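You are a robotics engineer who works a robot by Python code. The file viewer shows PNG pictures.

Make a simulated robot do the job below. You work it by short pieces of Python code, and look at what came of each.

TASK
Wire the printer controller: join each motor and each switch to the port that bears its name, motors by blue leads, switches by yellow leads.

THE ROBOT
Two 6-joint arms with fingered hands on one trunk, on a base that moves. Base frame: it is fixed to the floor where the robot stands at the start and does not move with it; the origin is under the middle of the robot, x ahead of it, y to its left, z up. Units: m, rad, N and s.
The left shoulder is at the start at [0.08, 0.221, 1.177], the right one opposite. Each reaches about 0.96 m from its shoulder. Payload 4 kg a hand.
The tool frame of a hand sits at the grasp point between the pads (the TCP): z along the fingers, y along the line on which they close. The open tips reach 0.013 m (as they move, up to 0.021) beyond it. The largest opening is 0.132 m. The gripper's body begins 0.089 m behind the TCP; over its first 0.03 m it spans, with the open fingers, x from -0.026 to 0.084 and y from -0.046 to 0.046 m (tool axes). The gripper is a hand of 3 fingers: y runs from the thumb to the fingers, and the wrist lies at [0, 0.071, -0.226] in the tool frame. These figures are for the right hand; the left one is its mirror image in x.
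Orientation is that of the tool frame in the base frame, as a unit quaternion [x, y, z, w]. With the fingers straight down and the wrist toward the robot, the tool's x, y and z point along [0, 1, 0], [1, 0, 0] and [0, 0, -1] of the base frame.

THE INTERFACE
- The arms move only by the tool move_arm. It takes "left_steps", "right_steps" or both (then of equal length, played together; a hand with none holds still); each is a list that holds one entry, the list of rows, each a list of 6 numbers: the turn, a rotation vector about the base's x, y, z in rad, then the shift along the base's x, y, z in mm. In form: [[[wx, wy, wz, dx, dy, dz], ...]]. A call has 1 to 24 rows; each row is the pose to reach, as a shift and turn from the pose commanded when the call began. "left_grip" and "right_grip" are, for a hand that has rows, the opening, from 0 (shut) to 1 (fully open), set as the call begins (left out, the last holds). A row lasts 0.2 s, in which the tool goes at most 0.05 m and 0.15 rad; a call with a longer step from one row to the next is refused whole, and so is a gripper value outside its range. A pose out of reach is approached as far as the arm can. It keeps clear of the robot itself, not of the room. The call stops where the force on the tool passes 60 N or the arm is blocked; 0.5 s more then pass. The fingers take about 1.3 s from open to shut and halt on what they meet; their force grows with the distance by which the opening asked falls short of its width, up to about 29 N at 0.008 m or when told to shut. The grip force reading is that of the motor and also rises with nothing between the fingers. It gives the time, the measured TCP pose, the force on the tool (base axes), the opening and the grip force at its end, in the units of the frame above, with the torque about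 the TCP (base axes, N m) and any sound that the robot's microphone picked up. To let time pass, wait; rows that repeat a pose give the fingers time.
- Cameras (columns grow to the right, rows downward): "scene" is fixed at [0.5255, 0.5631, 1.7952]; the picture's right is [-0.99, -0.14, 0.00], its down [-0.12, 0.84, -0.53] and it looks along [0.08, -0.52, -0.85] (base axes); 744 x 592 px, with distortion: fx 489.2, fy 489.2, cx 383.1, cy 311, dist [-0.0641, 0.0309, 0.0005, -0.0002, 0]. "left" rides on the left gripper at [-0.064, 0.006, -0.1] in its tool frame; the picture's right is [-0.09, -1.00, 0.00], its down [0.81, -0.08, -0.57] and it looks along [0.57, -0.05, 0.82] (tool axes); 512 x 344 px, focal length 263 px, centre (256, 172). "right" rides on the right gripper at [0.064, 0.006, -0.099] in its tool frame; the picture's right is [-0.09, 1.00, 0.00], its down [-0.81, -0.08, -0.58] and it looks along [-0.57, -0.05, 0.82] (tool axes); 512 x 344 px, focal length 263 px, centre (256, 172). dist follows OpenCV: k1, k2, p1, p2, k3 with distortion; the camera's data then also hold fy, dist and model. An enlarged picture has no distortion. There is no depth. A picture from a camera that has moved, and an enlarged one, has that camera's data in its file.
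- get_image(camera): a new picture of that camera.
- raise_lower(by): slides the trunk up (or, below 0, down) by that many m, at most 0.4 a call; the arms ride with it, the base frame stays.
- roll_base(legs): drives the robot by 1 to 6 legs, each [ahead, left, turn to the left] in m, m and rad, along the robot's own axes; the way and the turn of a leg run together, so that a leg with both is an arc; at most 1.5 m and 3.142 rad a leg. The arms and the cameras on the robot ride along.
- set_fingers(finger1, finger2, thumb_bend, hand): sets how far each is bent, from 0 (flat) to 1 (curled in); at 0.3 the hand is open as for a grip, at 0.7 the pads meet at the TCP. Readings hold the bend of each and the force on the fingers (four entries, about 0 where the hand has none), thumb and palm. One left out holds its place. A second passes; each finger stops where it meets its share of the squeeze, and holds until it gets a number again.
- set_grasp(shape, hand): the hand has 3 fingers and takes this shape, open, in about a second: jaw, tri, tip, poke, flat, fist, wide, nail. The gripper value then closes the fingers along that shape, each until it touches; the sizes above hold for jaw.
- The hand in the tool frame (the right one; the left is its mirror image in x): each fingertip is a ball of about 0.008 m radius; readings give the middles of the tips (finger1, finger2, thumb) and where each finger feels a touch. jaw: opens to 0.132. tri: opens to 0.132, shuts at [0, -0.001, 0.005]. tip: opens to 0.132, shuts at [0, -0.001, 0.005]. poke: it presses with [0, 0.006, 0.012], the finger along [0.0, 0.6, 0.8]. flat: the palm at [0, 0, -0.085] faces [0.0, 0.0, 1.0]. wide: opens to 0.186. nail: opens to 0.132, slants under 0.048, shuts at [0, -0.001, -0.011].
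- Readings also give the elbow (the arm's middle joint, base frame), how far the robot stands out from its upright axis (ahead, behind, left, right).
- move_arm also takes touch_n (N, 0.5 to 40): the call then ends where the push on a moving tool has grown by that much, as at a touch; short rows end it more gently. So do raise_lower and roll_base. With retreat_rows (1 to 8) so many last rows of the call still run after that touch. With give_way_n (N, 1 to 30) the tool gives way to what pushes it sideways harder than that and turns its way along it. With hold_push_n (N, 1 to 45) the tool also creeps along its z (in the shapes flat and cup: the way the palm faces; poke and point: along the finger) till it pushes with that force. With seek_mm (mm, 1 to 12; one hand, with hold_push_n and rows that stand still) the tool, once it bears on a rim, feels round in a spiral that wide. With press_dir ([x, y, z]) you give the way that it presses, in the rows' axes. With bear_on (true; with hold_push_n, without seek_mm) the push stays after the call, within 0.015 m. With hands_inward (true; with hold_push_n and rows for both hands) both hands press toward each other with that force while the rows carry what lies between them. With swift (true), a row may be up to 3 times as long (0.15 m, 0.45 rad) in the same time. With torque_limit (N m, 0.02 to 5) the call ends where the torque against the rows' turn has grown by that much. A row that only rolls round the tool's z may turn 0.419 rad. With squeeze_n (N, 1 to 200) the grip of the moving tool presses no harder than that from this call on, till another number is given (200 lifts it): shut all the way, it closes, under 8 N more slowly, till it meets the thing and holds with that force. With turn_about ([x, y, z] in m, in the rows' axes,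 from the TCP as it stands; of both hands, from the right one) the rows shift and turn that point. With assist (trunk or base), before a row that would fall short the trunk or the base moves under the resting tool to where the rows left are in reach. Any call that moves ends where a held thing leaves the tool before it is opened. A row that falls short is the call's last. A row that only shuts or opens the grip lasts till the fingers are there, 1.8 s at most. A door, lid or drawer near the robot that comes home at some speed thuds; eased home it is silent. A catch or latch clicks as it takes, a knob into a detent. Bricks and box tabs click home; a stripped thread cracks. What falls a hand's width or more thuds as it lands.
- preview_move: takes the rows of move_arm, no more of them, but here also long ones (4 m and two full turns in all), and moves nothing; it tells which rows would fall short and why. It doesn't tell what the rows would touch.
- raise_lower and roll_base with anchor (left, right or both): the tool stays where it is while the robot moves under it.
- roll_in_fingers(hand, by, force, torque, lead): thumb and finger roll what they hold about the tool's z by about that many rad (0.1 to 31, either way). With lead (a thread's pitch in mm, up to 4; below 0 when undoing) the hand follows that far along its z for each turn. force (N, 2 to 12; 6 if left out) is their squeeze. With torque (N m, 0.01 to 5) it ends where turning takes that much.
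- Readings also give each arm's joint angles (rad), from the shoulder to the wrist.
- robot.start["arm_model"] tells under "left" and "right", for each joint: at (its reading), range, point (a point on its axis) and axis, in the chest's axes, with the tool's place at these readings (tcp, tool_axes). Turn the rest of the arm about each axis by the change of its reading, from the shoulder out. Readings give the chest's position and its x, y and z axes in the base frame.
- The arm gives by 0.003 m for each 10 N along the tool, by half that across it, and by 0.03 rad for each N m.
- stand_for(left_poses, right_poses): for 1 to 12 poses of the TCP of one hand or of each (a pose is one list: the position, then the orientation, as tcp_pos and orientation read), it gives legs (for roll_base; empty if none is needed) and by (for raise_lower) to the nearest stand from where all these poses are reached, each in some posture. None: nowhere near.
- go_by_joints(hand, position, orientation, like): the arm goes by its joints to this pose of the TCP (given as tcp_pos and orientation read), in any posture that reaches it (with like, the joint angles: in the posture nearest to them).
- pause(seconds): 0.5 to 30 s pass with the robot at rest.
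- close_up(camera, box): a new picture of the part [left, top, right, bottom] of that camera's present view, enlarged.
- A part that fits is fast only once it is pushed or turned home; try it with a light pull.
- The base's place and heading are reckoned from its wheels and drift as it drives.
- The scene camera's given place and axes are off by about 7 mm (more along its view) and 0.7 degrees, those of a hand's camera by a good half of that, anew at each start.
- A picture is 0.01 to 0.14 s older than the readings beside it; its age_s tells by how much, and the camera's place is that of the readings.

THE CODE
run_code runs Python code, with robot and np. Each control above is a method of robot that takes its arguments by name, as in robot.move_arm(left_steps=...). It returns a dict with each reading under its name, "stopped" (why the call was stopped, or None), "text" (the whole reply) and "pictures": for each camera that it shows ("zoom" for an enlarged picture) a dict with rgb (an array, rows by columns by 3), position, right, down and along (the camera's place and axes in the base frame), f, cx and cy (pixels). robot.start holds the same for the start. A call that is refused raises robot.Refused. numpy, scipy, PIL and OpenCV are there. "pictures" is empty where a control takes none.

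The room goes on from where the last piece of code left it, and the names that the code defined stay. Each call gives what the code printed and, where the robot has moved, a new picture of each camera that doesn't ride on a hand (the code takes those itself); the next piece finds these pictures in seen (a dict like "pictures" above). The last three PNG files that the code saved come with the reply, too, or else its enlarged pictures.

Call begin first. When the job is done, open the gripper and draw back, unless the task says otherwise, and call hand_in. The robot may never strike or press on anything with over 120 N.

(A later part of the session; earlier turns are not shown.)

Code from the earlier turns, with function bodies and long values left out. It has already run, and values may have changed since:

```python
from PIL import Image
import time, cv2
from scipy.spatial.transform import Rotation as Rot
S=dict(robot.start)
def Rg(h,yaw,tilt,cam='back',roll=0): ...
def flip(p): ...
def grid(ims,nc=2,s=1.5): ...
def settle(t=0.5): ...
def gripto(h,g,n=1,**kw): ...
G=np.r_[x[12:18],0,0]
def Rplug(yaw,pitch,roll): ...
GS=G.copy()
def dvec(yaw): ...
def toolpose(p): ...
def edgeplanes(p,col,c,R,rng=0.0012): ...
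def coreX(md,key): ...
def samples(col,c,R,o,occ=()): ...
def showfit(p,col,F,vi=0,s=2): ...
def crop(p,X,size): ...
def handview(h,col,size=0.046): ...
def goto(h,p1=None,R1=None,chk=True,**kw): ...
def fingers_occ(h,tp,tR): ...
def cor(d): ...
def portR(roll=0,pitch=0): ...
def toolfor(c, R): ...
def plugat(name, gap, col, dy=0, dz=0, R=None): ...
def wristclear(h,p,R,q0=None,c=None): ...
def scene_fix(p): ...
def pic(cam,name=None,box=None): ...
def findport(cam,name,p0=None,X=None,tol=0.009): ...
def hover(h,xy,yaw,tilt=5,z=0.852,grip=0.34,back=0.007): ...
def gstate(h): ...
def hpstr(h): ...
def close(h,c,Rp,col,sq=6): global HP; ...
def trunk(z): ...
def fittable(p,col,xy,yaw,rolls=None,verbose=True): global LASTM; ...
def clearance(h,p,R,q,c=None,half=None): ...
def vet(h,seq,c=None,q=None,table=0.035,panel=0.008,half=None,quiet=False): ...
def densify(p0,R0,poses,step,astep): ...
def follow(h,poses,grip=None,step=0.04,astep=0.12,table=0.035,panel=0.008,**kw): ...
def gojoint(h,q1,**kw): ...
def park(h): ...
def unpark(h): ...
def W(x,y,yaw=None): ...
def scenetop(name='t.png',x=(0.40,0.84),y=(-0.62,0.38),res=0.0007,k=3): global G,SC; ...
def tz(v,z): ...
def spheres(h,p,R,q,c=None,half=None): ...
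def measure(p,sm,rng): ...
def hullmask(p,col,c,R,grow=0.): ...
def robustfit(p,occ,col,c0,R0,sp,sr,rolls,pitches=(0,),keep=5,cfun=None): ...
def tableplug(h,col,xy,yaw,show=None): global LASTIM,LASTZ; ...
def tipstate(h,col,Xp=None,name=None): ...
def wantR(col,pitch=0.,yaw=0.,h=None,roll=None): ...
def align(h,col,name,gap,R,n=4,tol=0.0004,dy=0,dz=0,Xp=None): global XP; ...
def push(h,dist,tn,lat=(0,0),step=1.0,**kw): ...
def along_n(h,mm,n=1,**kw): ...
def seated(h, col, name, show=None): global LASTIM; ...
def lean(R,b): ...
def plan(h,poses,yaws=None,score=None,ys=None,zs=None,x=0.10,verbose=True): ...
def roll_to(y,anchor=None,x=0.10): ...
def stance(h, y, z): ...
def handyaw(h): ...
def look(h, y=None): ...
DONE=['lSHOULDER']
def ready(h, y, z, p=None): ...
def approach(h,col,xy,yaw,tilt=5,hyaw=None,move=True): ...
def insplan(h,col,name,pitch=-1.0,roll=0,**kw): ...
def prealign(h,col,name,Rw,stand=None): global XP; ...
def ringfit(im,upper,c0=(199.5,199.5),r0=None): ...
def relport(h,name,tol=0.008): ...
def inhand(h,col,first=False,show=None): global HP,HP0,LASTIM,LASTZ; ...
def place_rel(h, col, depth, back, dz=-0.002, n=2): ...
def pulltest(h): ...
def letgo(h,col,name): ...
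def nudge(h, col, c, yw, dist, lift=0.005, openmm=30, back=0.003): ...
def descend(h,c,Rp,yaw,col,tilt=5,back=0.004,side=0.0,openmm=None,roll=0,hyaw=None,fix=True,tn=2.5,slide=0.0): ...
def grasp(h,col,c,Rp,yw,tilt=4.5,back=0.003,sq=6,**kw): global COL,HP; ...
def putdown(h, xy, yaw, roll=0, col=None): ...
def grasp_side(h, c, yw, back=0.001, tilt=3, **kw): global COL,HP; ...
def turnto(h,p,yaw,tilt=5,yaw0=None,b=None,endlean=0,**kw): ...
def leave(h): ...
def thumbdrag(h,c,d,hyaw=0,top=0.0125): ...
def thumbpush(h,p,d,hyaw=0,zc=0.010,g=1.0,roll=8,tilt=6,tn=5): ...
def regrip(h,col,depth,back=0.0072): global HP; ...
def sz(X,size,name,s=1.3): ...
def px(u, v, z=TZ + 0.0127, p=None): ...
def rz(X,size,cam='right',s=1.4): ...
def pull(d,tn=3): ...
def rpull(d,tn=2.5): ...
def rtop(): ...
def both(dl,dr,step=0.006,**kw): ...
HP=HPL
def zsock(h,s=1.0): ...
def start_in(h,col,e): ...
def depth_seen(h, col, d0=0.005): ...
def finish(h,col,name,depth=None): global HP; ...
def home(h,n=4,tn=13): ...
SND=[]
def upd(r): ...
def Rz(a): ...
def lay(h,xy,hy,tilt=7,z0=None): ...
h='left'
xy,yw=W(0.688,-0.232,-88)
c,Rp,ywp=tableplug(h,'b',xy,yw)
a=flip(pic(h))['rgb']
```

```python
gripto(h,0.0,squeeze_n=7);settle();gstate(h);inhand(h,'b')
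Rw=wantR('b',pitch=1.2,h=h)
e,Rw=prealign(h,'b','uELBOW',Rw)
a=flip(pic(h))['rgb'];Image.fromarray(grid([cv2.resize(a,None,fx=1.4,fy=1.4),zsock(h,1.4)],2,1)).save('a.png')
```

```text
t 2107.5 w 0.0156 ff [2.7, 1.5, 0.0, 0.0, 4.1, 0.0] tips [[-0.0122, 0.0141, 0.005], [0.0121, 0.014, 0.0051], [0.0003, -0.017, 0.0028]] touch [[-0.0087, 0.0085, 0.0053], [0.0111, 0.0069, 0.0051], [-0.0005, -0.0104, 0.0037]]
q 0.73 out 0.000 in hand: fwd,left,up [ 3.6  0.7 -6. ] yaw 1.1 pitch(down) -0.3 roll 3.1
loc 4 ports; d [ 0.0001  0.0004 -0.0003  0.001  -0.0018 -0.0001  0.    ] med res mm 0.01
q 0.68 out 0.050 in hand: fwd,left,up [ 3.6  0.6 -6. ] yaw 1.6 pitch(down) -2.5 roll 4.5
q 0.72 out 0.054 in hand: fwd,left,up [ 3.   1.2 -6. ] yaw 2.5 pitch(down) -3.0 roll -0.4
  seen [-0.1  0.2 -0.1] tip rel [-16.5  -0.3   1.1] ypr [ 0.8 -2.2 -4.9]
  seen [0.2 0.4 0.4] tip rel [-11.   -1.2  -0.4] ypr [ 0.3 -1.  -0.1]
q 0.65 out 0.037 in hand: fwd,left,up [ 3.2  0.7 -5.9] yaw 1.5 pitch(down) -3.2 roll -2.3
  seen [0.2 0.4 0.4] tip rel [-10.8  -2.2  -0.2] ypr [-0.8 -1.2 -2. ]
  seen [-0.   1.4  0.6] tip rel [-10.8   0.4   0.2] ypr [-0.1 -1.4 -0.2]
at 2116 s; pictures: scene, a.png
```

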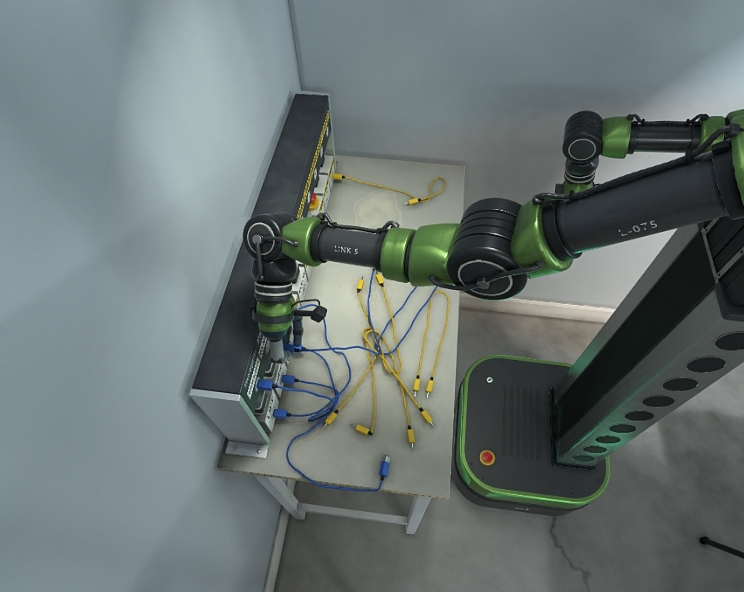

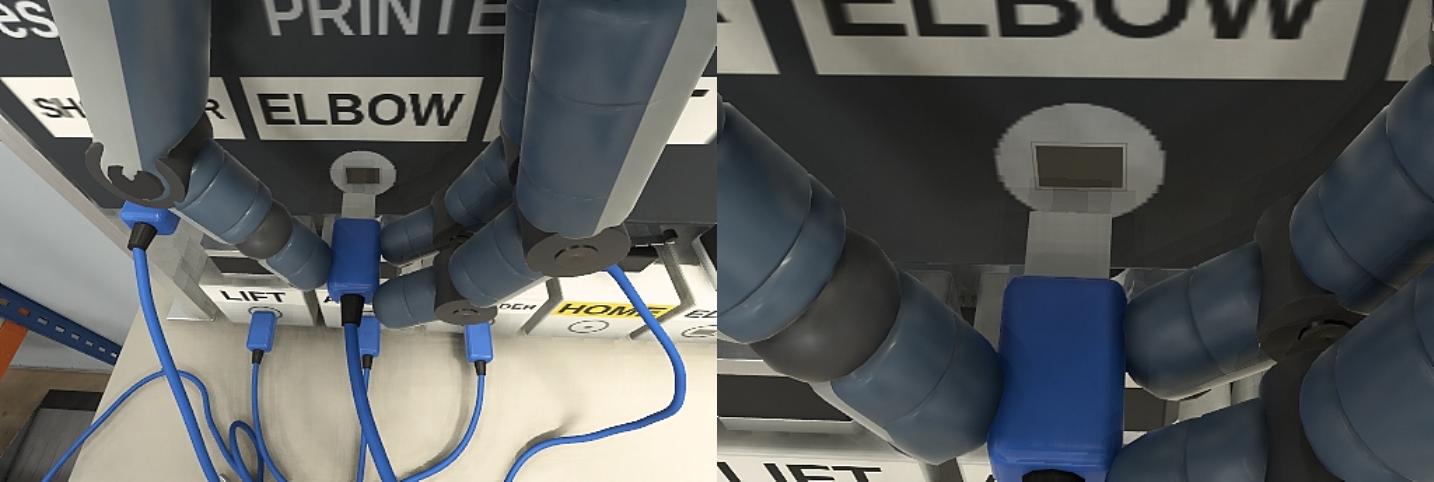

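```python
def sethp(h,yaw=None,pitch=None,roll=None):
    global HP
    Rh=Rg(h,0,0);e=np.degrees(Rot.from_matrix(Rh@HP[1]).as_euler('ZYX'))
    e=[v if n is None else n for v,n in zip(e,(yaw,pitch,roll))]
    HP=(HP[0],Rh.T@Rot.from_euler('ZYX',e,degrees=True).as_matrix());print(hpstr(h))
print(hpstr(h));sethp(h,1.4,-1.7,1.2)
e=align(h,'b','uELBOW',0.011,Rw,n=2,tol=0.0006,Xp=XP)
if np.abs(e[1:]).max()<0.0015:
    e=start_in(h,'b',e)
Image.fromarray(zsock(h,1.6)).save('a.png')
```

```text
in hand: fwd,left,up [ 3.2  0.7 -5.9] yaw 1.5 pitch(down) -3.2 roll -2.3
in hand: fwd,left,up [ 3.2  0.7 -5.9] yaw 1.4 pitch(down) -1.7 roll 1.2
  seen [-0.   1.4  0.6] tip rel [-10.8   0.4  -0.5] ypr [-0.1  0.1  3.3]
  seen [ 0.   0.2 -0. ] tip rel [-11.2  -0.3  -0.5] ypr [-0.1 -1.1  0.1]
push stop [] tip [ 5.  -0.5 -0.4] F [-1.31, -0.23, -0.01] ff [3.0, 1.7, 0.0, 0.0, 4.4, 0.1] w 0.0152 touch [[-0.0101, 0.0076, 0.0055], [0.0111, 0.0079, 0.0048], [0.0, -0.0103, 0.0042]]
push stop [] tip [6.8 2.5 1. ] F [-5.05, -0.46, 0.93] ff [5.6, 5.0, 0.1, 0.0, 9.2, 0.0] w 0.0141 touch [[-0.0088, 0.0082, 0.0037], [0.011, 0.0076, 0.0047], [-0.0005, -0.0096, 0.003]]
at 2127 s; pictures: scene, a.png
```

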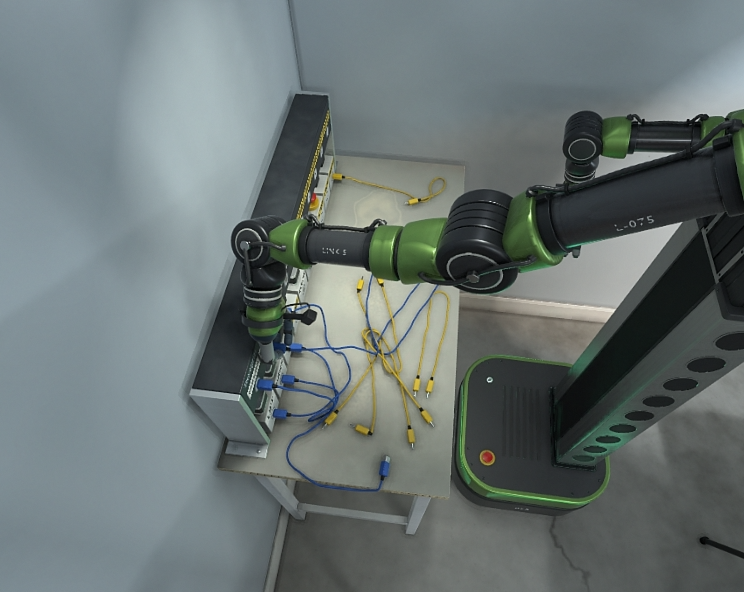

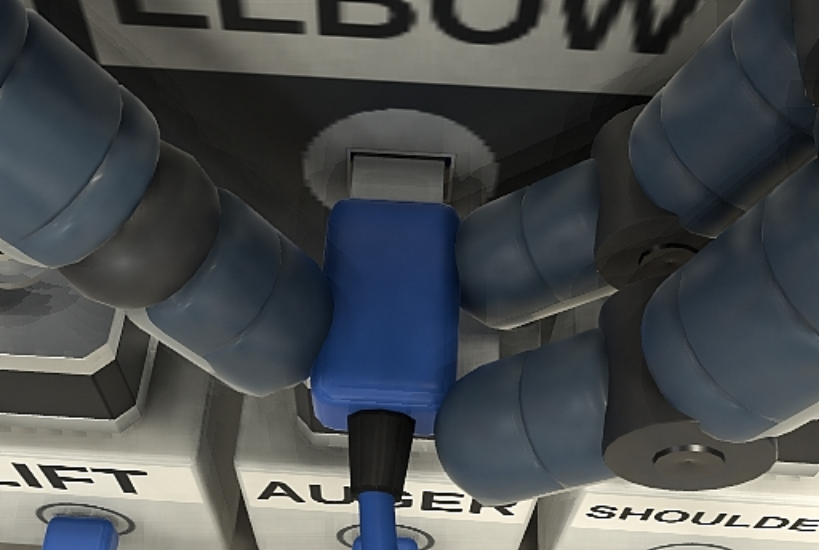

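```python
def fpush(h): return -np.array(S[h+'_mean force'])@portR()[:,0]
def regrip_home(h,col,depth=None):
    global HP
    along_n(h,-0.8);gripto(h,(21 if col=='b' else 17)/132);settle()
    s,d=depth_seen(h,col);print('depth after opening',s,d);a=zsock(h,1.4)
    off=place_rel(h,col,depth or d,0.0072)
    gripto(h,0.0,squeeze_n=10);gripto(h,0.0,squeeze_n=16);settle();HP=(off,HP[1]);gstate(h)
    n=len(SND);ok=home(h) or any('snap' in l for t,l in SND[n:]);print('snap',ok,depth_seen(h,col))
    return ok,a,zsock(h,1.4)
ok,a,b=regrip_home(h,'b')
if ok:
    r,e=push(h,5,float(np.clip(13-fpush(h),4,13)),step=.5);print(depth_seen(h,'b'))
Image.fromarray(grid([a,b,zsock(h,1.4)],3,0.85)).save('a.png')
```

```text
depth after opening 6 0.0045
t 2133.9 w 0.0124 ff [6.2, 7.6, 0.0, 0.1, 14.8, 0.0] tips [[-0.0113, 0.0081, 0.0049], [0.0125, 0.0118, 0.0051], [-0.0004, -0.016, 0.0032]] touch [[-0.0108, 0.0018, 0.0047], [0.0109, 0.007, 0.0051], [-0.0003, -0.0098, 0.0028]]
push stop [] tip [ 4.9 -0.5 -2.9] F [-5.75, 0.41, 1.64] ff [6.4, 8.6, 0.0, 0.0, 15.7, 0.0] w 0.0127 touch [[-0.0112, 0.0023, 0.0067], [0.0108, 0.0071, 0.0054], [-0.0007, -0.0103, 0.0034]]
push full [] tip [ 6.3 -0.2 -1.9] F [-13.35, 0.3, 1.73] ff [6.5, 8.3, 0.0, 0.0, 16.1, 0.0] w 0.0128 touch [[-0.0113, 0.0022, 0.0052], [0.011, 0.007, 0.0051], [0.0001, -0.0092, 0.0028]]
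  SOUND (2144.5, 'heard: snap')
push stop ['heard: snap'] tip [13.2 -0.2 -3.3] F [2.06, -0.72, 1.74] ff [6.0, 7.7, 0.0, 0.0, 12.4, 0.1] w 0.0122 touch [[-0.0102, 0.0039, 0.0046], [0.0111, 0.0077, 0.0047], [-0.0001, -0.0098, 0.0023]]
snap True (np.int64(6), 0.011249999999999998)
push full [] tip [15.3 -0.5 -2.8] F [-4.95, -0.48, 0.57] ff [8.0, 7.4, 0.0, 0.0, 13.1, 0.1] w 0.0122 touch [[-0.009, 0.0055, 0.004], [0.0111, 0.0053, 0.0036], [0.0001, -0.0098, 0.0028]]
(np.int64(6), 0.013000000000000001)
at 2148 s; pictures: scene, a.png
```

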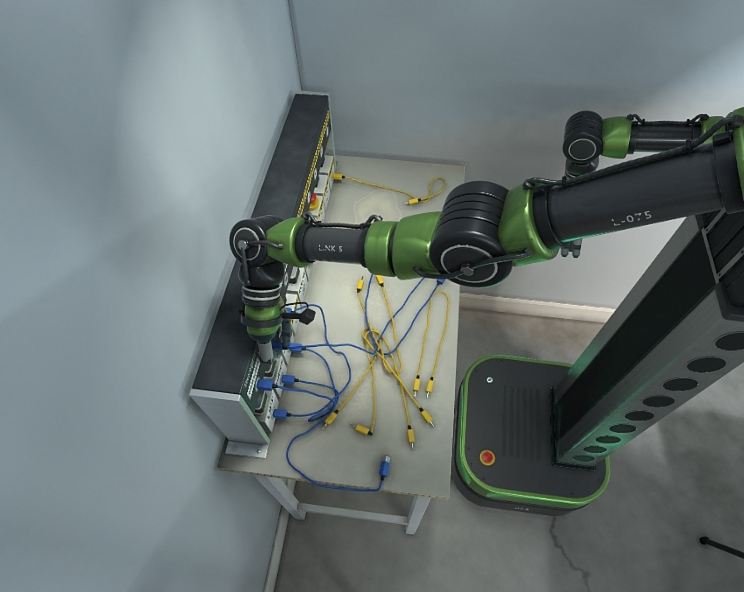

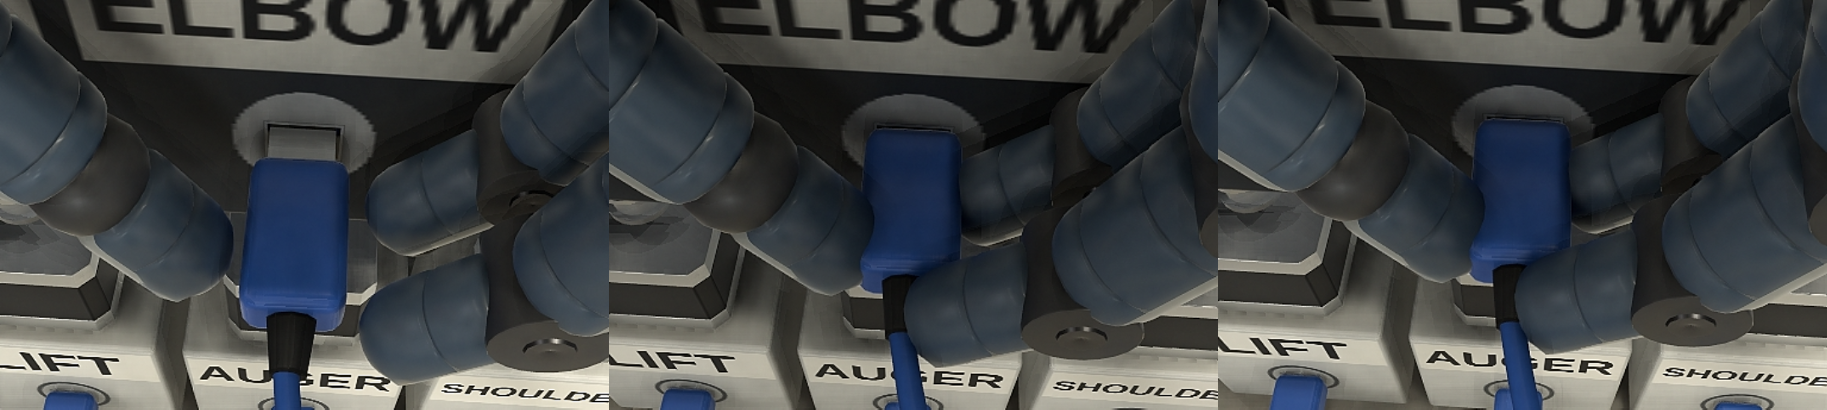

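```python
r,e=push(h,5,7,step=.5);print(depth_seen(h,'b'));a=zsock(h,1.4)
along_n(h,-2);settle()
if pulltest(h): letgo(h,'b','uELBOW')
Image.fromarray(grid([a,LASTIM],2,1)).save('a.png');print(DONE)
sz([0.66,-0.05,0.83],0.36,'b.png',s=1.3);
```

```text
push stop [] tip [15.4 -0.2 -3. ] F [-5.12, -1.28, 0.4] ff [8.3, 8.0, 0.0, 0.1, 12.5, 0.1] w 0.0122 touch [[-0.0083, 0.0049, 0.0034], [0.0109, 0.0072, 0.004], [0.0006, -0.0101, 0.0032]]
(np.int64(6), 0.013000000000000001)
pull [2.6]
['lSHOULDER', 'lEMPTY', 'lAUGER', 'lLIFT', 'uLIFT', 'uSHOULDER', 'uELBOW']
at 2160 s; pictures: scene, a.png, b.png
```

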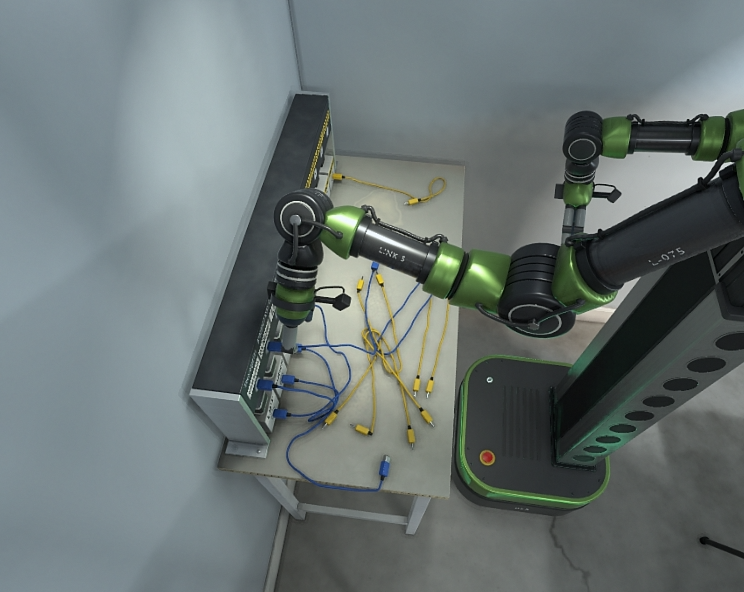

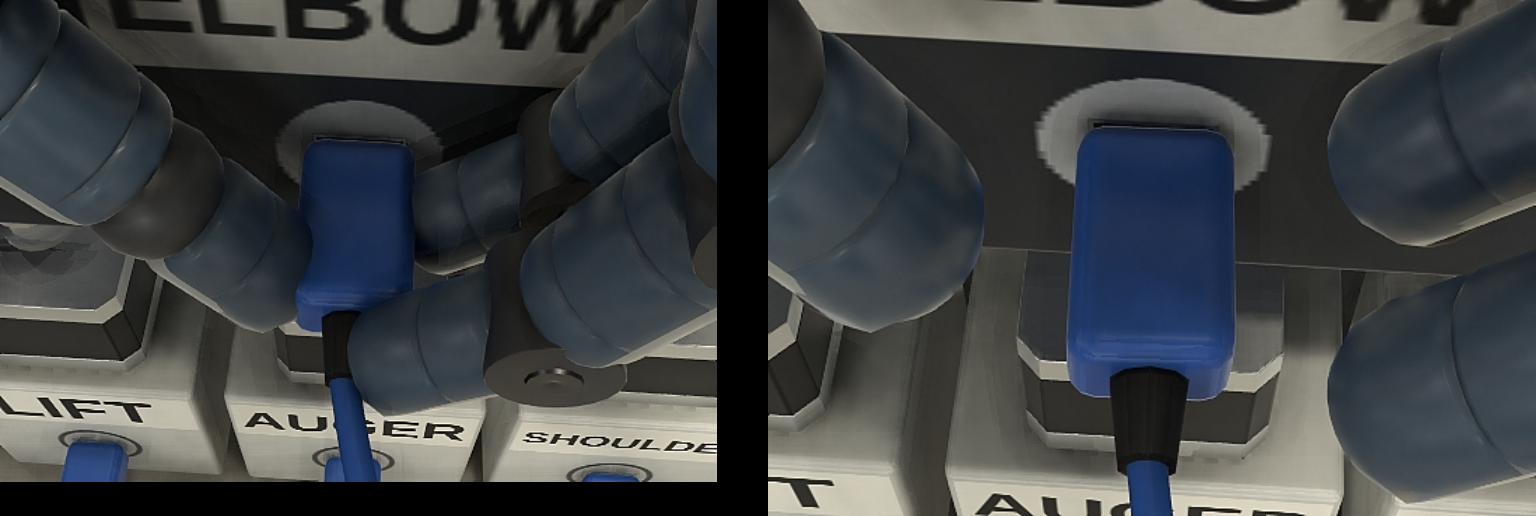

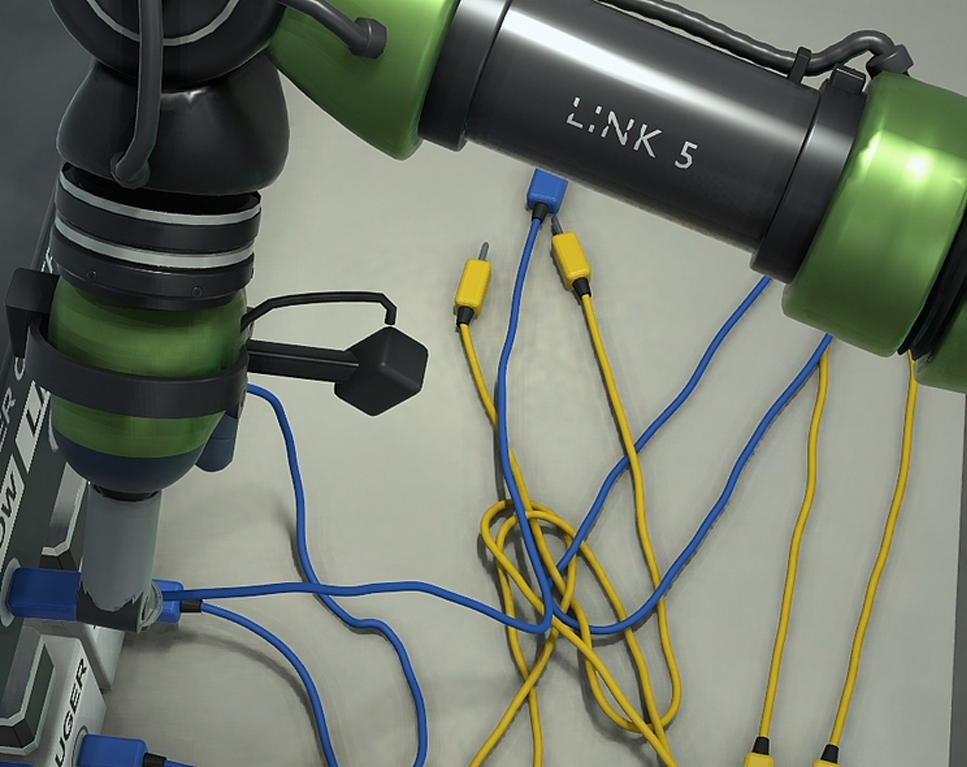

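```python
xy,yw=W(0.643,-0.182,-97)
follow(h,[([0.68,0.05,1.05],Rg(h,-10,18))])
turnto(h,[0.65,-0.16,1.0],-90,10)
ps=[(np.r_[xy,z],Rg(h,yw,5)) for z in(0.815,0.90)]
y,z=plan(h,ps,yw,ys=np.arange(-0.11,0.1,0.04))
stance(h,y,max(z,1.40))
follow(h,[(np.r_[xy,0.90],Rg(h,yw,5)),(np.r_[xy,0.855],Rg(h,yw,5))],table=0.02);settle()
c,Rp,ywp=tableplug(h,'b',xy,yw)
a=flip(pic(h))['rgb'];Image.fromarray(grid([cv2.resize(a,None,fx=1.5,fy=1.5),LASTIM],2,1)).save('a.png')
```

```text
stance y -0.03 z 1.46 margin 0.56 [-0.71  0.44  0.    1.2  -0.36 -1.03 -2.42]
table fit q 0.63 out 0.000 [ 0.6521 -0.1847  0.8106] yaw,pitch(down),roll [-96.8   1.5  -5.1]
at 2170 s; pictures: scene, a.png
```

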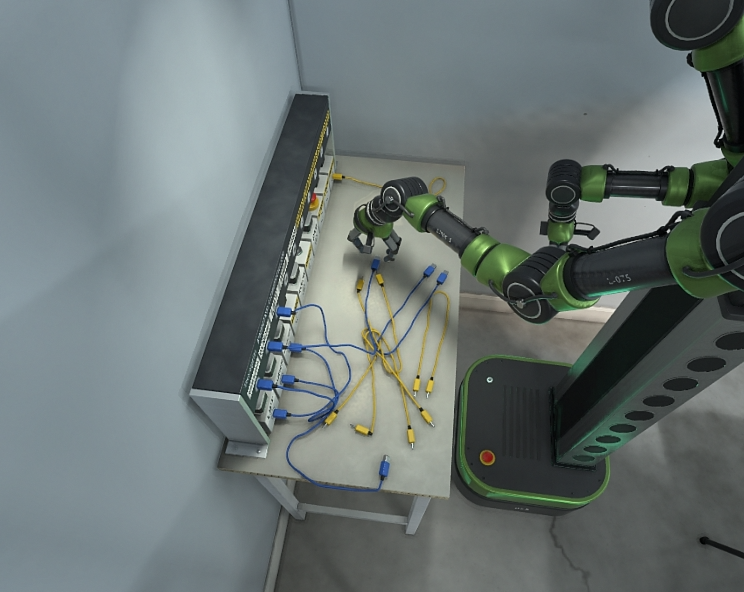

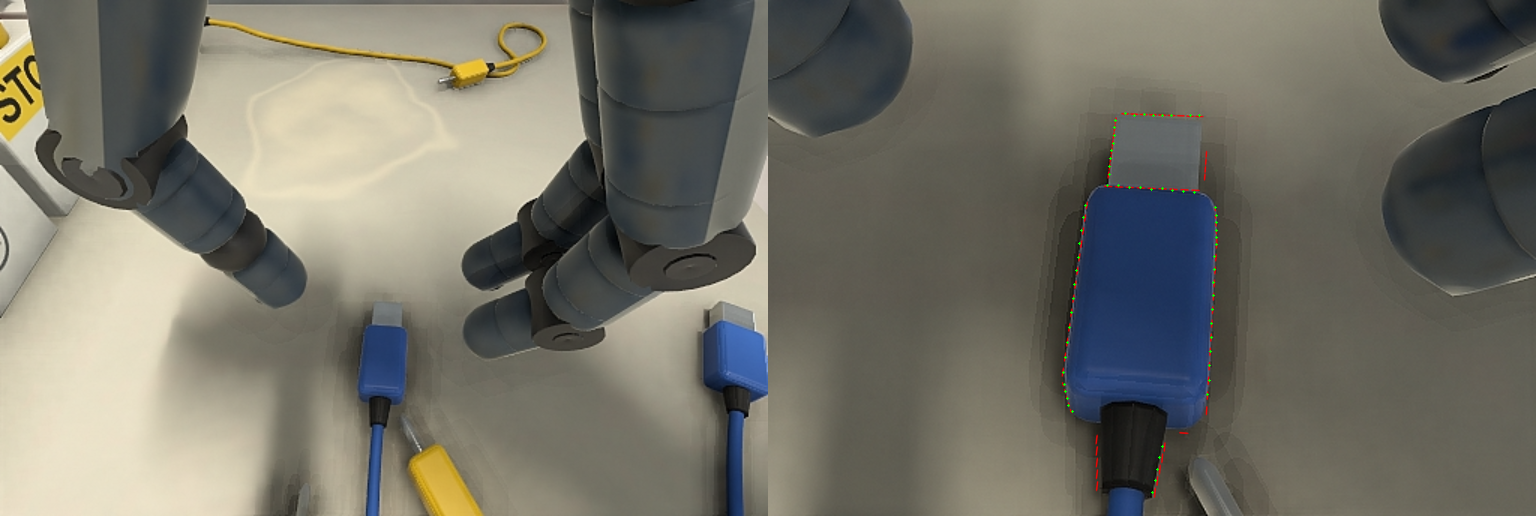

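```python
grasp(h,'b',c,Rplug(np.radians(ywp),0,0),ywp,back=0.0035)
Rw,y,z=insplan(h,'b','lELBOW',pitch=2.5)
```

```text
down: err [0.7 0.4] z-TZ 13.3 F [-0.17, -0.36, 1.69] [1.7, 0.0, 0.0, 0.1, 0.0, 0.0] touched
t 2185.2 w 0.015 ff [2.5, 2.7, 0.0, 0.1, 5.2, 0.0] tips [[-0.0116, 0.015, 0.005], [0.0123, 0.0141, 0.005], [-0.0001, -0.0157, 0.0035]] touch [[-0.0112, 0.0086, 0.0052], [0.0119, 0.0093, 0.0049], [-0.0002, -0.0082, 0.0042]]
q 0.68 out 0.000 in hand: fwd,left,up [-1.9 -0.8 -5.1] yaw -0.3 pitch(down) 5.7 roll 1.4
stance y -0.21 z 1.42 margin 0.27 [-0.25  0.73  0.    0.62 -0.68 -1.47 -1.12]
{'e': np.float64(0.0), 'm': np.float64(0.32), 'wrist': np.float64(0.0006), 'wz': np.float64(1.056), 'palm': np.float64(0.0076), 'q': array([-0.25,  0.73,  0.  ,  0.62, -0.68, -1.47, -1.12])}
at 2185 s; pictures: scene, a.png
```

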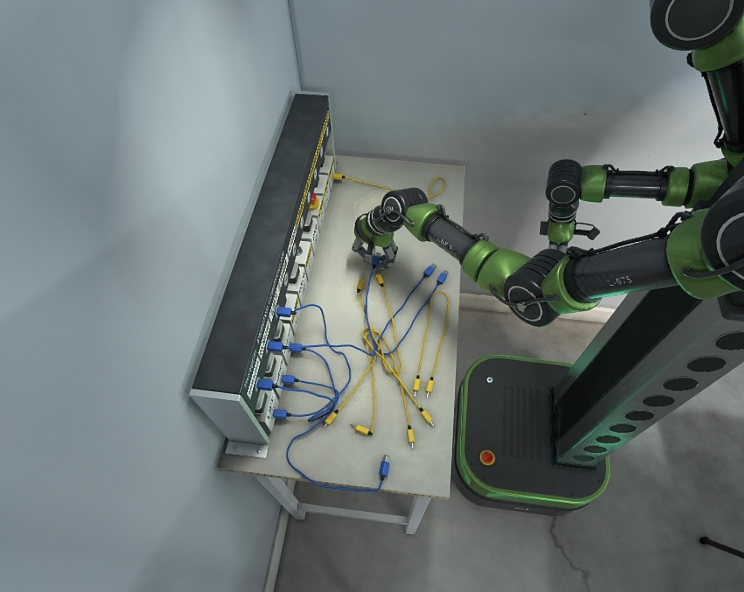

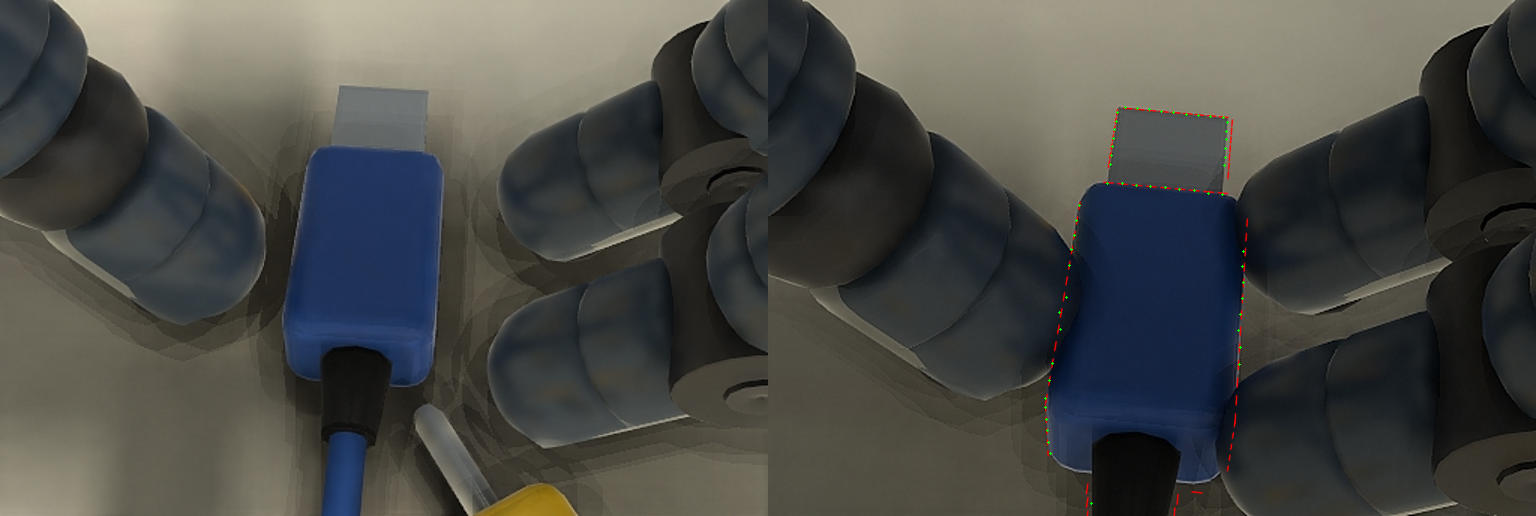

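```python
stance(h,-0.03,1.40)
follow(h,[([0.685,-0.175,0.865],Rg(h,-65,5)),([0.72,-0.16,0.865],Rg(h,-20,5))],table=0.015,panel=0.003,step=0.012);settle();inhand(h,'b')
c,Rp,ywp=putdown(h,[0.728,-0.155],-12,col='b')
a=flip(pic(h))['rgb'];Image.fromarray(grid([cv2.resize(a,None,fx=1.5,fy=1.5),LASTIM],2,1)).save('a.png')
def toW(p,yaw=None):
    a=G[2]-GS[2];v=Rot.from_euler('z',-a).as_matrix()[:2,:2]@(np.array(p[:2])-G[:2])+GS[:2]
    return v if yaw is None else (v,yaw-np.degrees(a))
PW=toW(c,ywp);print(PW)
```

```text
q 0.66 out 0.000 in hand: fwd,left,up [-1.9 -0.5 -5. ] yaw -0.3 pitch(down) 6.7 roll 0.3
Traceback (most recent call last):
  File "code240", line 3, in <module>
    c,Rp,ywp=putdown(h,[0.728,-0.155],-12,col='b')
             ~~~~~~~^^^^^^^^^^^^^^^^^^^^^^^^^^^^^^
  File "code91", line 7, in putdown
    follow(h,[(p+[0,0,0.035],R)],table=0.02,panel=0.003,step=0.015,astep=0.08);follow(h,[(p+[0,0,0.009],R)],table=0.002,panel=0.003,step=0.008)
    ~~~~~~^^^^^^^^^^^^^^^^^^^^^^^^^^^^^^^^^^^^^^^^^^^^^^^^^^^^^^^^^^^^^^^^^^^^
  File "code61", line 39, in follow
    vet(h,seq,table=table,panel=panel,half=None if grip is None else max(grip*.066,S[h+'_width']/2)+.008)
    ~~~^^^^^^^^^^^^^^^^^^^^^^^^^^^^^^^^^^^^^^^^^^^^^^^^^^^^^^^^^^^^^^^^^^^^^^^^^^^^^^^^^^^^^^^^^^^^^^^^^^
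  File "code61", line 23, in vet
    if e>0.003 or np.abs(q1-q).max()>0.7: raise RuntimeError('unreachable %s %s e=%.4f q=%s'%(h,p.round(3),e,q1.round(2)))
                                          ^^^^^^^^^^^^^^^^^^^^^^^^^^^^^^^^^^^^^^^^^^^^^^^^^^^^^^^^^^^^^^^^^^^^^^^^^^^^^^^^
RuntimeError: unreachable left [ 0.729 -0.155  0.849] e=0.0045 q=[-0.68  0.96  0.    0.3  -0.65 -1.53 -0.93]
at 2191 s; pictures: scene, 3415_zoom.png
```

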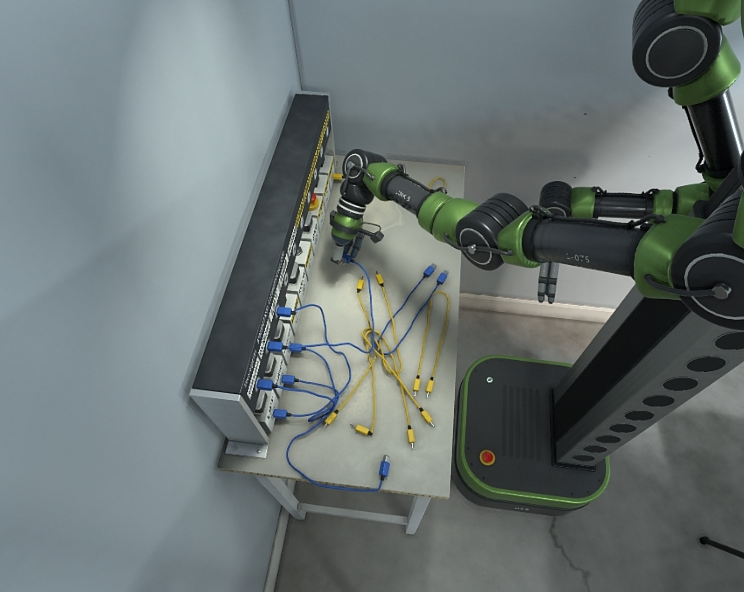

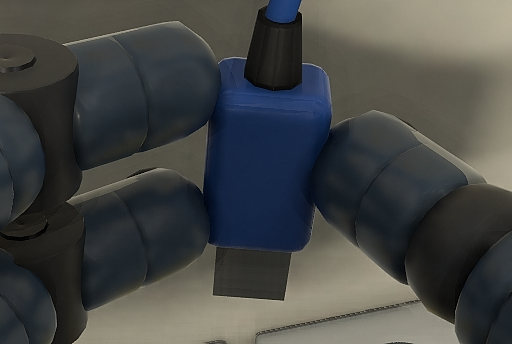

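```python
def toW(p,yaw=None):
    a=G[2]-GS[2];v=Rot.from_euler('z',-a).as_matrix()[:2,:2]@(np.array(p[:2])-G[:2])+GS[:2]
    return v if yaw is None else (v,yaw-np.degrees(a))
stance(h,-0.14,1.38)
c,Rp,ywp=putdown(h,[0.728,-0.155],-12,col='b')
a=flip(pic(h))['rgb'];Image.fromarray(grid([cv2.resize(a,None,fx=1.5,fy=1.5),LASTIM],2,1)).save('a.png')
PW=toW(c,ywp);print(PW)
```

```text
table fit q 0.82 out 0.000 [ 0.7245 -0.1497  0.8076] yaw,pitch(down),roll [-74.    0.8   0.4]
(array([ 0.7162, -0.1426]), np.float64(-74.34004709666348))
at 2207 s; pictures: scene, a.png
```

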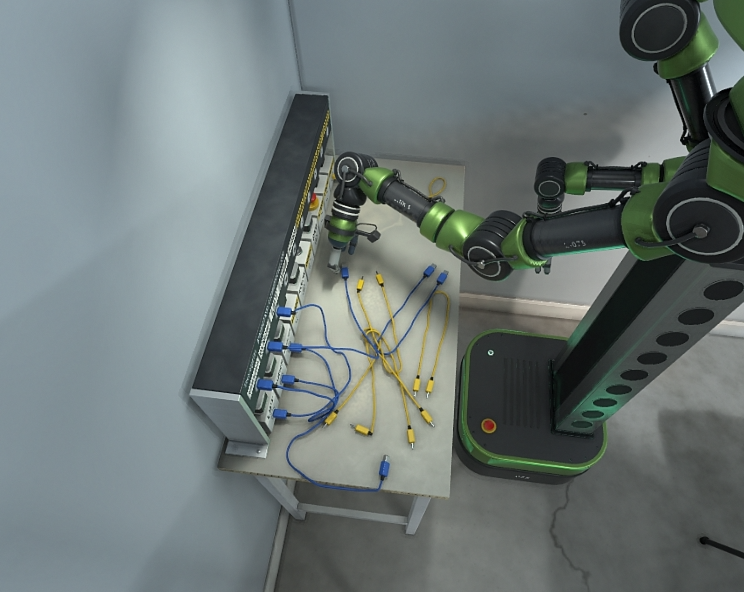

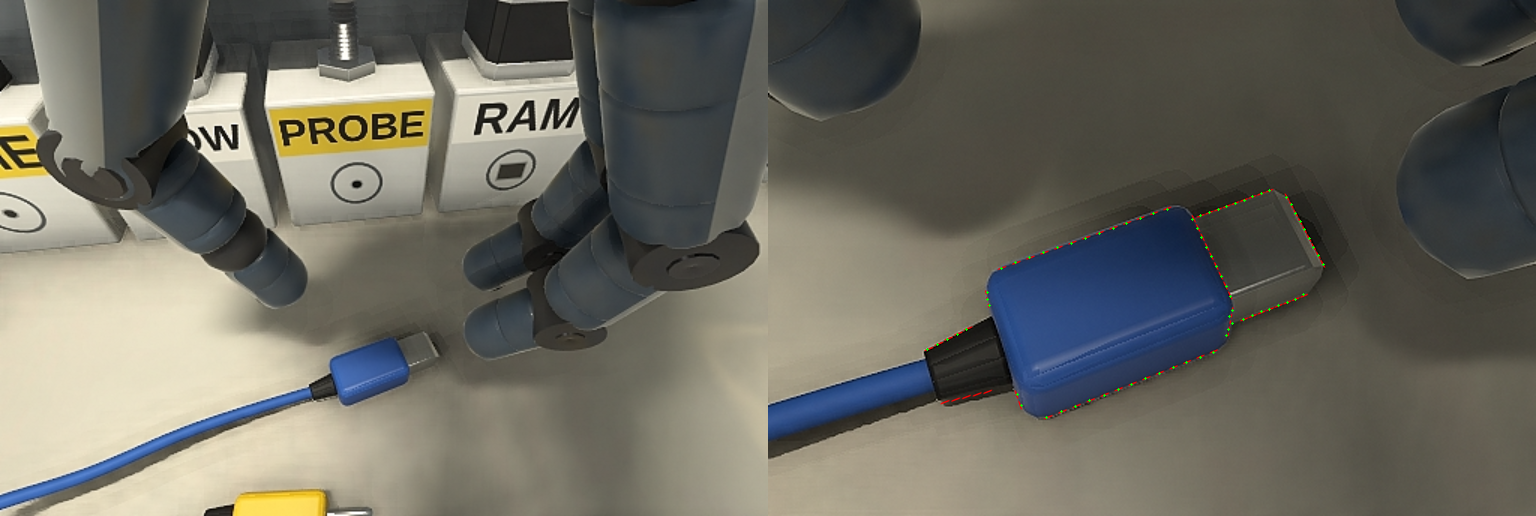

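```python
follow(h,[(np.r_[c[:2]-0.003*dvec(ywp)[:2],0.857],Rg(h,ywp,6))],table=0.02,panel=0.003);settle()
c,Rp,ywp=tableplug(h,'b',c,ywp)
grasp(h,'b',c,Rplug(np.radians(ywp),0,0),ywp,back=0.0052,tilt=6)
Rw,y,z=insplan(h,'b','lELBOW',pitch=2.5)
```

```text
table fit q 0.69 out 0.001 [ 0.7239 -0.1488  0.8088] yaw,pitch(down),roll [-75.2   1.3  -2.5]
down: err [ 0.2 -0.5] z-TZ 14.4 F [-0.24, -0.61, 1.16] [1.2, 0.0, 0.0, 0.0, 0.0, 0.1] touched
t 2224.2 w 0.0109 ff [1.9, 3.3, 0.0, 0.0, 4.6, 0.0] tips [[-0.0116, 0.0122, 0.005], [0.0118, 0.0134, 0.0057], [0.0001, -0.0153, 0.0044]] touch [[-0.0084, 0.0084, 0.0061], [0.0097, 0.007, 0.0051], [0.0008, -0.0081, 0.0044]]
q 0.79 out 0.000 in hand: fwd,left,up [ 4.9 -0.1 -8.8] yaw 11.6 pitch(down) 4.5 roll 3.7
stance y -0.14 z 1.42 margin 0.31 [-0.36  0.73  0.    0.63 -0.68 -1.42 -1.21]
{'e': np.float64(0.0), 'm': np.float64(0.32), 'wrist': np.float64(0.0157), 'wz': np.float64(1.06), 'palm': np.float64(0.012), 'q': array([-0.36,  0.73,  0.  ,  0.62, -0.68, -1.42, -1.21])}
at 2224 s; pictures: scene, a.png
```

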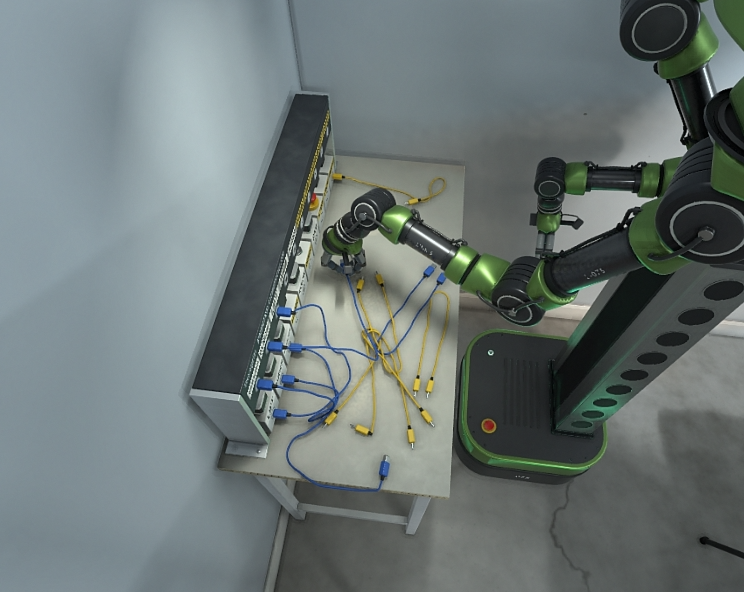

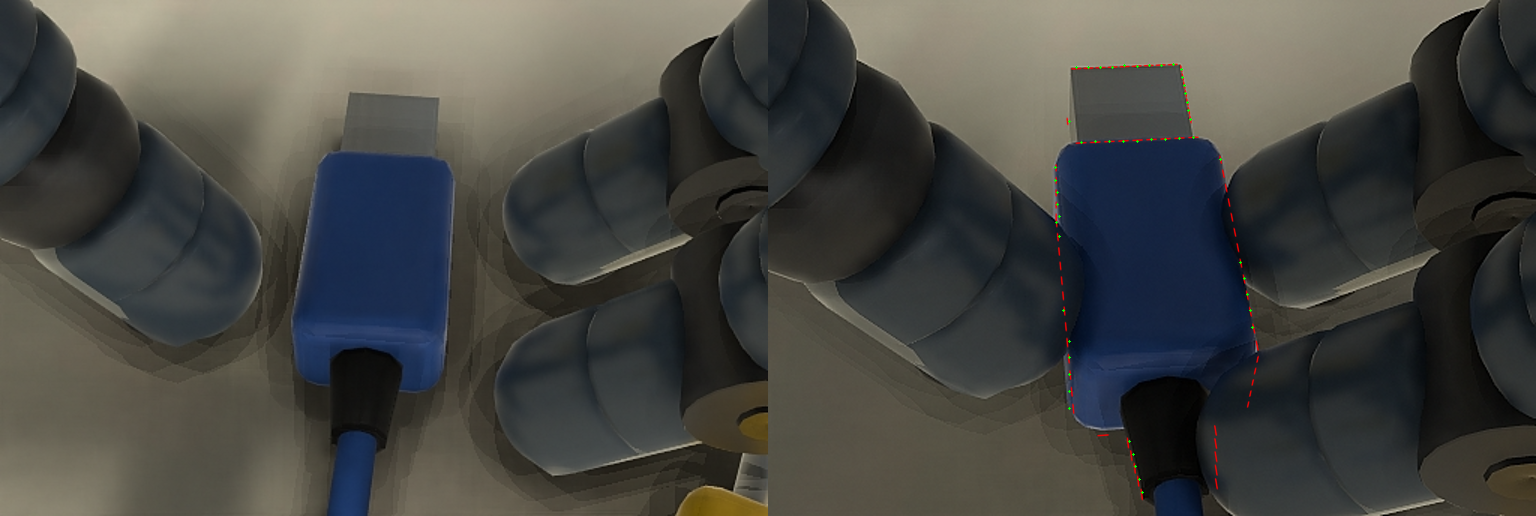

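```python
c,Rp,ywp=putdown(h,[0.722,-0.148],-70,col='b')
follow(h,[(np.r_[c[:2]-0.003*dvec(ywp)[:2],0.857],Rg(h,ywp,5))],table=0.02,panel=0.003);settle()
c,Rp,ywp=tableplug(h,'b',c,ywp)
grasp(h,'b',c,Rplug(np.radians(ywp),0,0),ywp,back=0.0036,tilt=5)
Rw,y,z=insplan(h,'b','lELBOW',pitch=2.5)
```

```text
table fit q 0.72 out 0.000 [ 0.7239 -0.1484  0.8087] yaw,pitch(down),roll [-78.8   1.1  -3. ]
table fit q 0.72 out 0.001 [ 0.7231 -0.148   0.8087] yaw,pitch(down),roll [-79.    1.5  -2.3]
down: err [0.6 1. ] z-TZ 12.9 F [-0.02, 0.08, 0.1] [0.1, 0.0, 0.1, 0.0, 0.2, 0.0] touched
t 2254.8 w 0.0119 ff [3.0, 3.2, 0.1, 0.0, 6.3, 0.0] tips [[-0.013, 0.0147, 0.0054], [0.0124, 0.0145, 0.0058], [-0.0005, -0.0149, 0.004]] touch [[-0.0116, 0.0087, 0.0046], [0.0112, 0.0093, 0.0062], [-0.0003, -0.0081, 0.0043]]
q 0.65 out 0.000 in hand: fwd,left,up [ 0.2 -1.2 -7. ] yaw 0.2 pitch(down) 5.6 roll 0.7
stance y -0.21 z 1.42 margin 0.26 [-0.26  0.71  0.    0.65 -0.69 -1.48 -1.14]
{'e': np.float64(0.0), 'm': np.float64(0.35), 'wrist': np.float64(0.0032), 'wz': np.float64(1.056), 'palm': np.float64(0.0097), 'q': array([-0.26,  0.71,  0.  ,  0.65, -0.69, -1.48, -1.14])}
at 2255 s; pictures: scene, a.png
```

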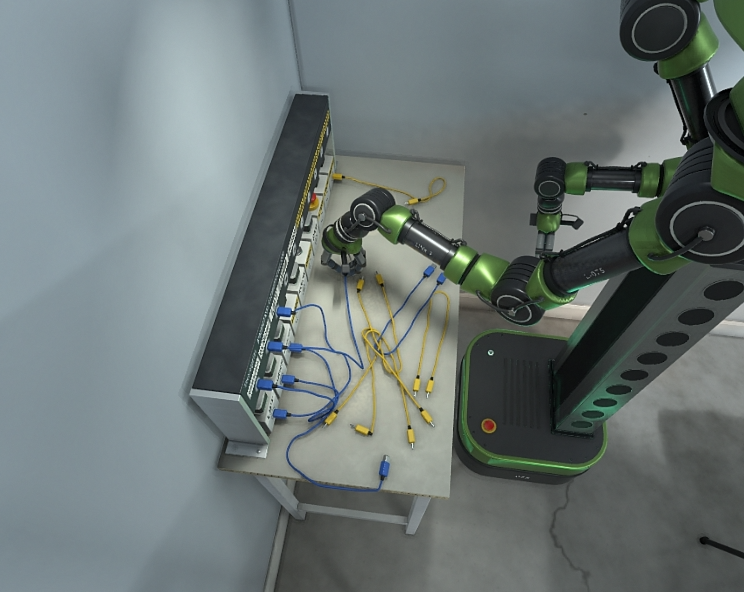

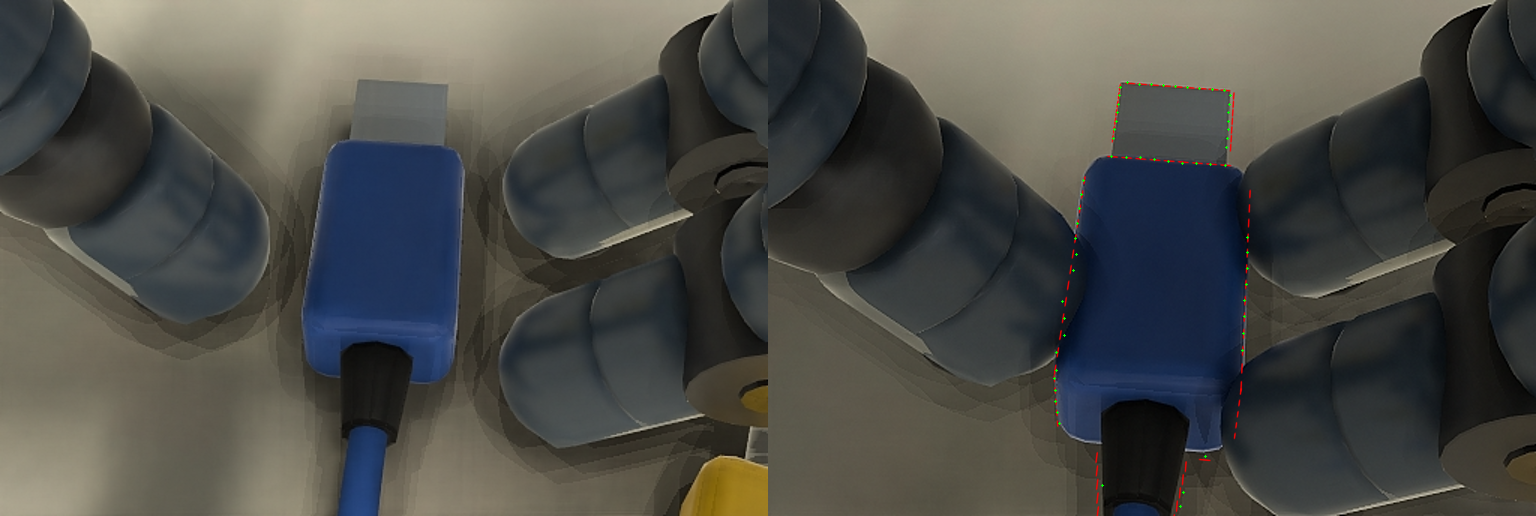

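```python
follow(h,[([0.72,-0.14,0.87],Rg(h,-55,7)),([0.725,-0.11,0.88],Rg(h,-15,8))],table=0.015,panel=0.003,step=0.012)
stance(h,-0.21,1.42)
e,Rw=prealign(h,'b','lELBOW',Rw)
a=flip(pic(h))['rgb'];Image.fromarray(grid([cv2.resize(a,None,fx=1.4,fy=1.4),zsock(h,1.4)],2,1)).save('a.png')
```

```text
loc 2 ports; d [-0.0006 -0.0004  0.0004  0.0009  0.      0.      0.    ] med res mm 0.0
q 0.61 out 0.000 in hand: fwd,left,up [ 0.1 -1.4 -6.8] yaw 0.0 pitch(down) 4.1 roll -1.2
q 0.70 out 0.000 in hand: fwd,left,up [ 0.4 -1.4 -6.7] yaw -0.0 pitch(down) 4.9 roll -1.0
  seen [0.2 0.7 0.8] tip rel [-13.3  -2.   -0.5] ypr [-0.1 -2.   0.1]
  seen [-0.4  0.1  0.3] tip rel [-11.    0.5   0.4] ypr [ 0.4 -2.3  0.3]
q 0.67 out 0.000 in hand: fwd,left,up [ 0.2 -1.5 -6.6] yaw -0.2 pitch(down) 5.2 roll -0.8
  seen [-0.4  0.1  0.3] tip rel [-11.2   0.3   0.4] ypr [ 0.2 -2.1  0.4]
at 2268 s; pictures: scene, a.png
```

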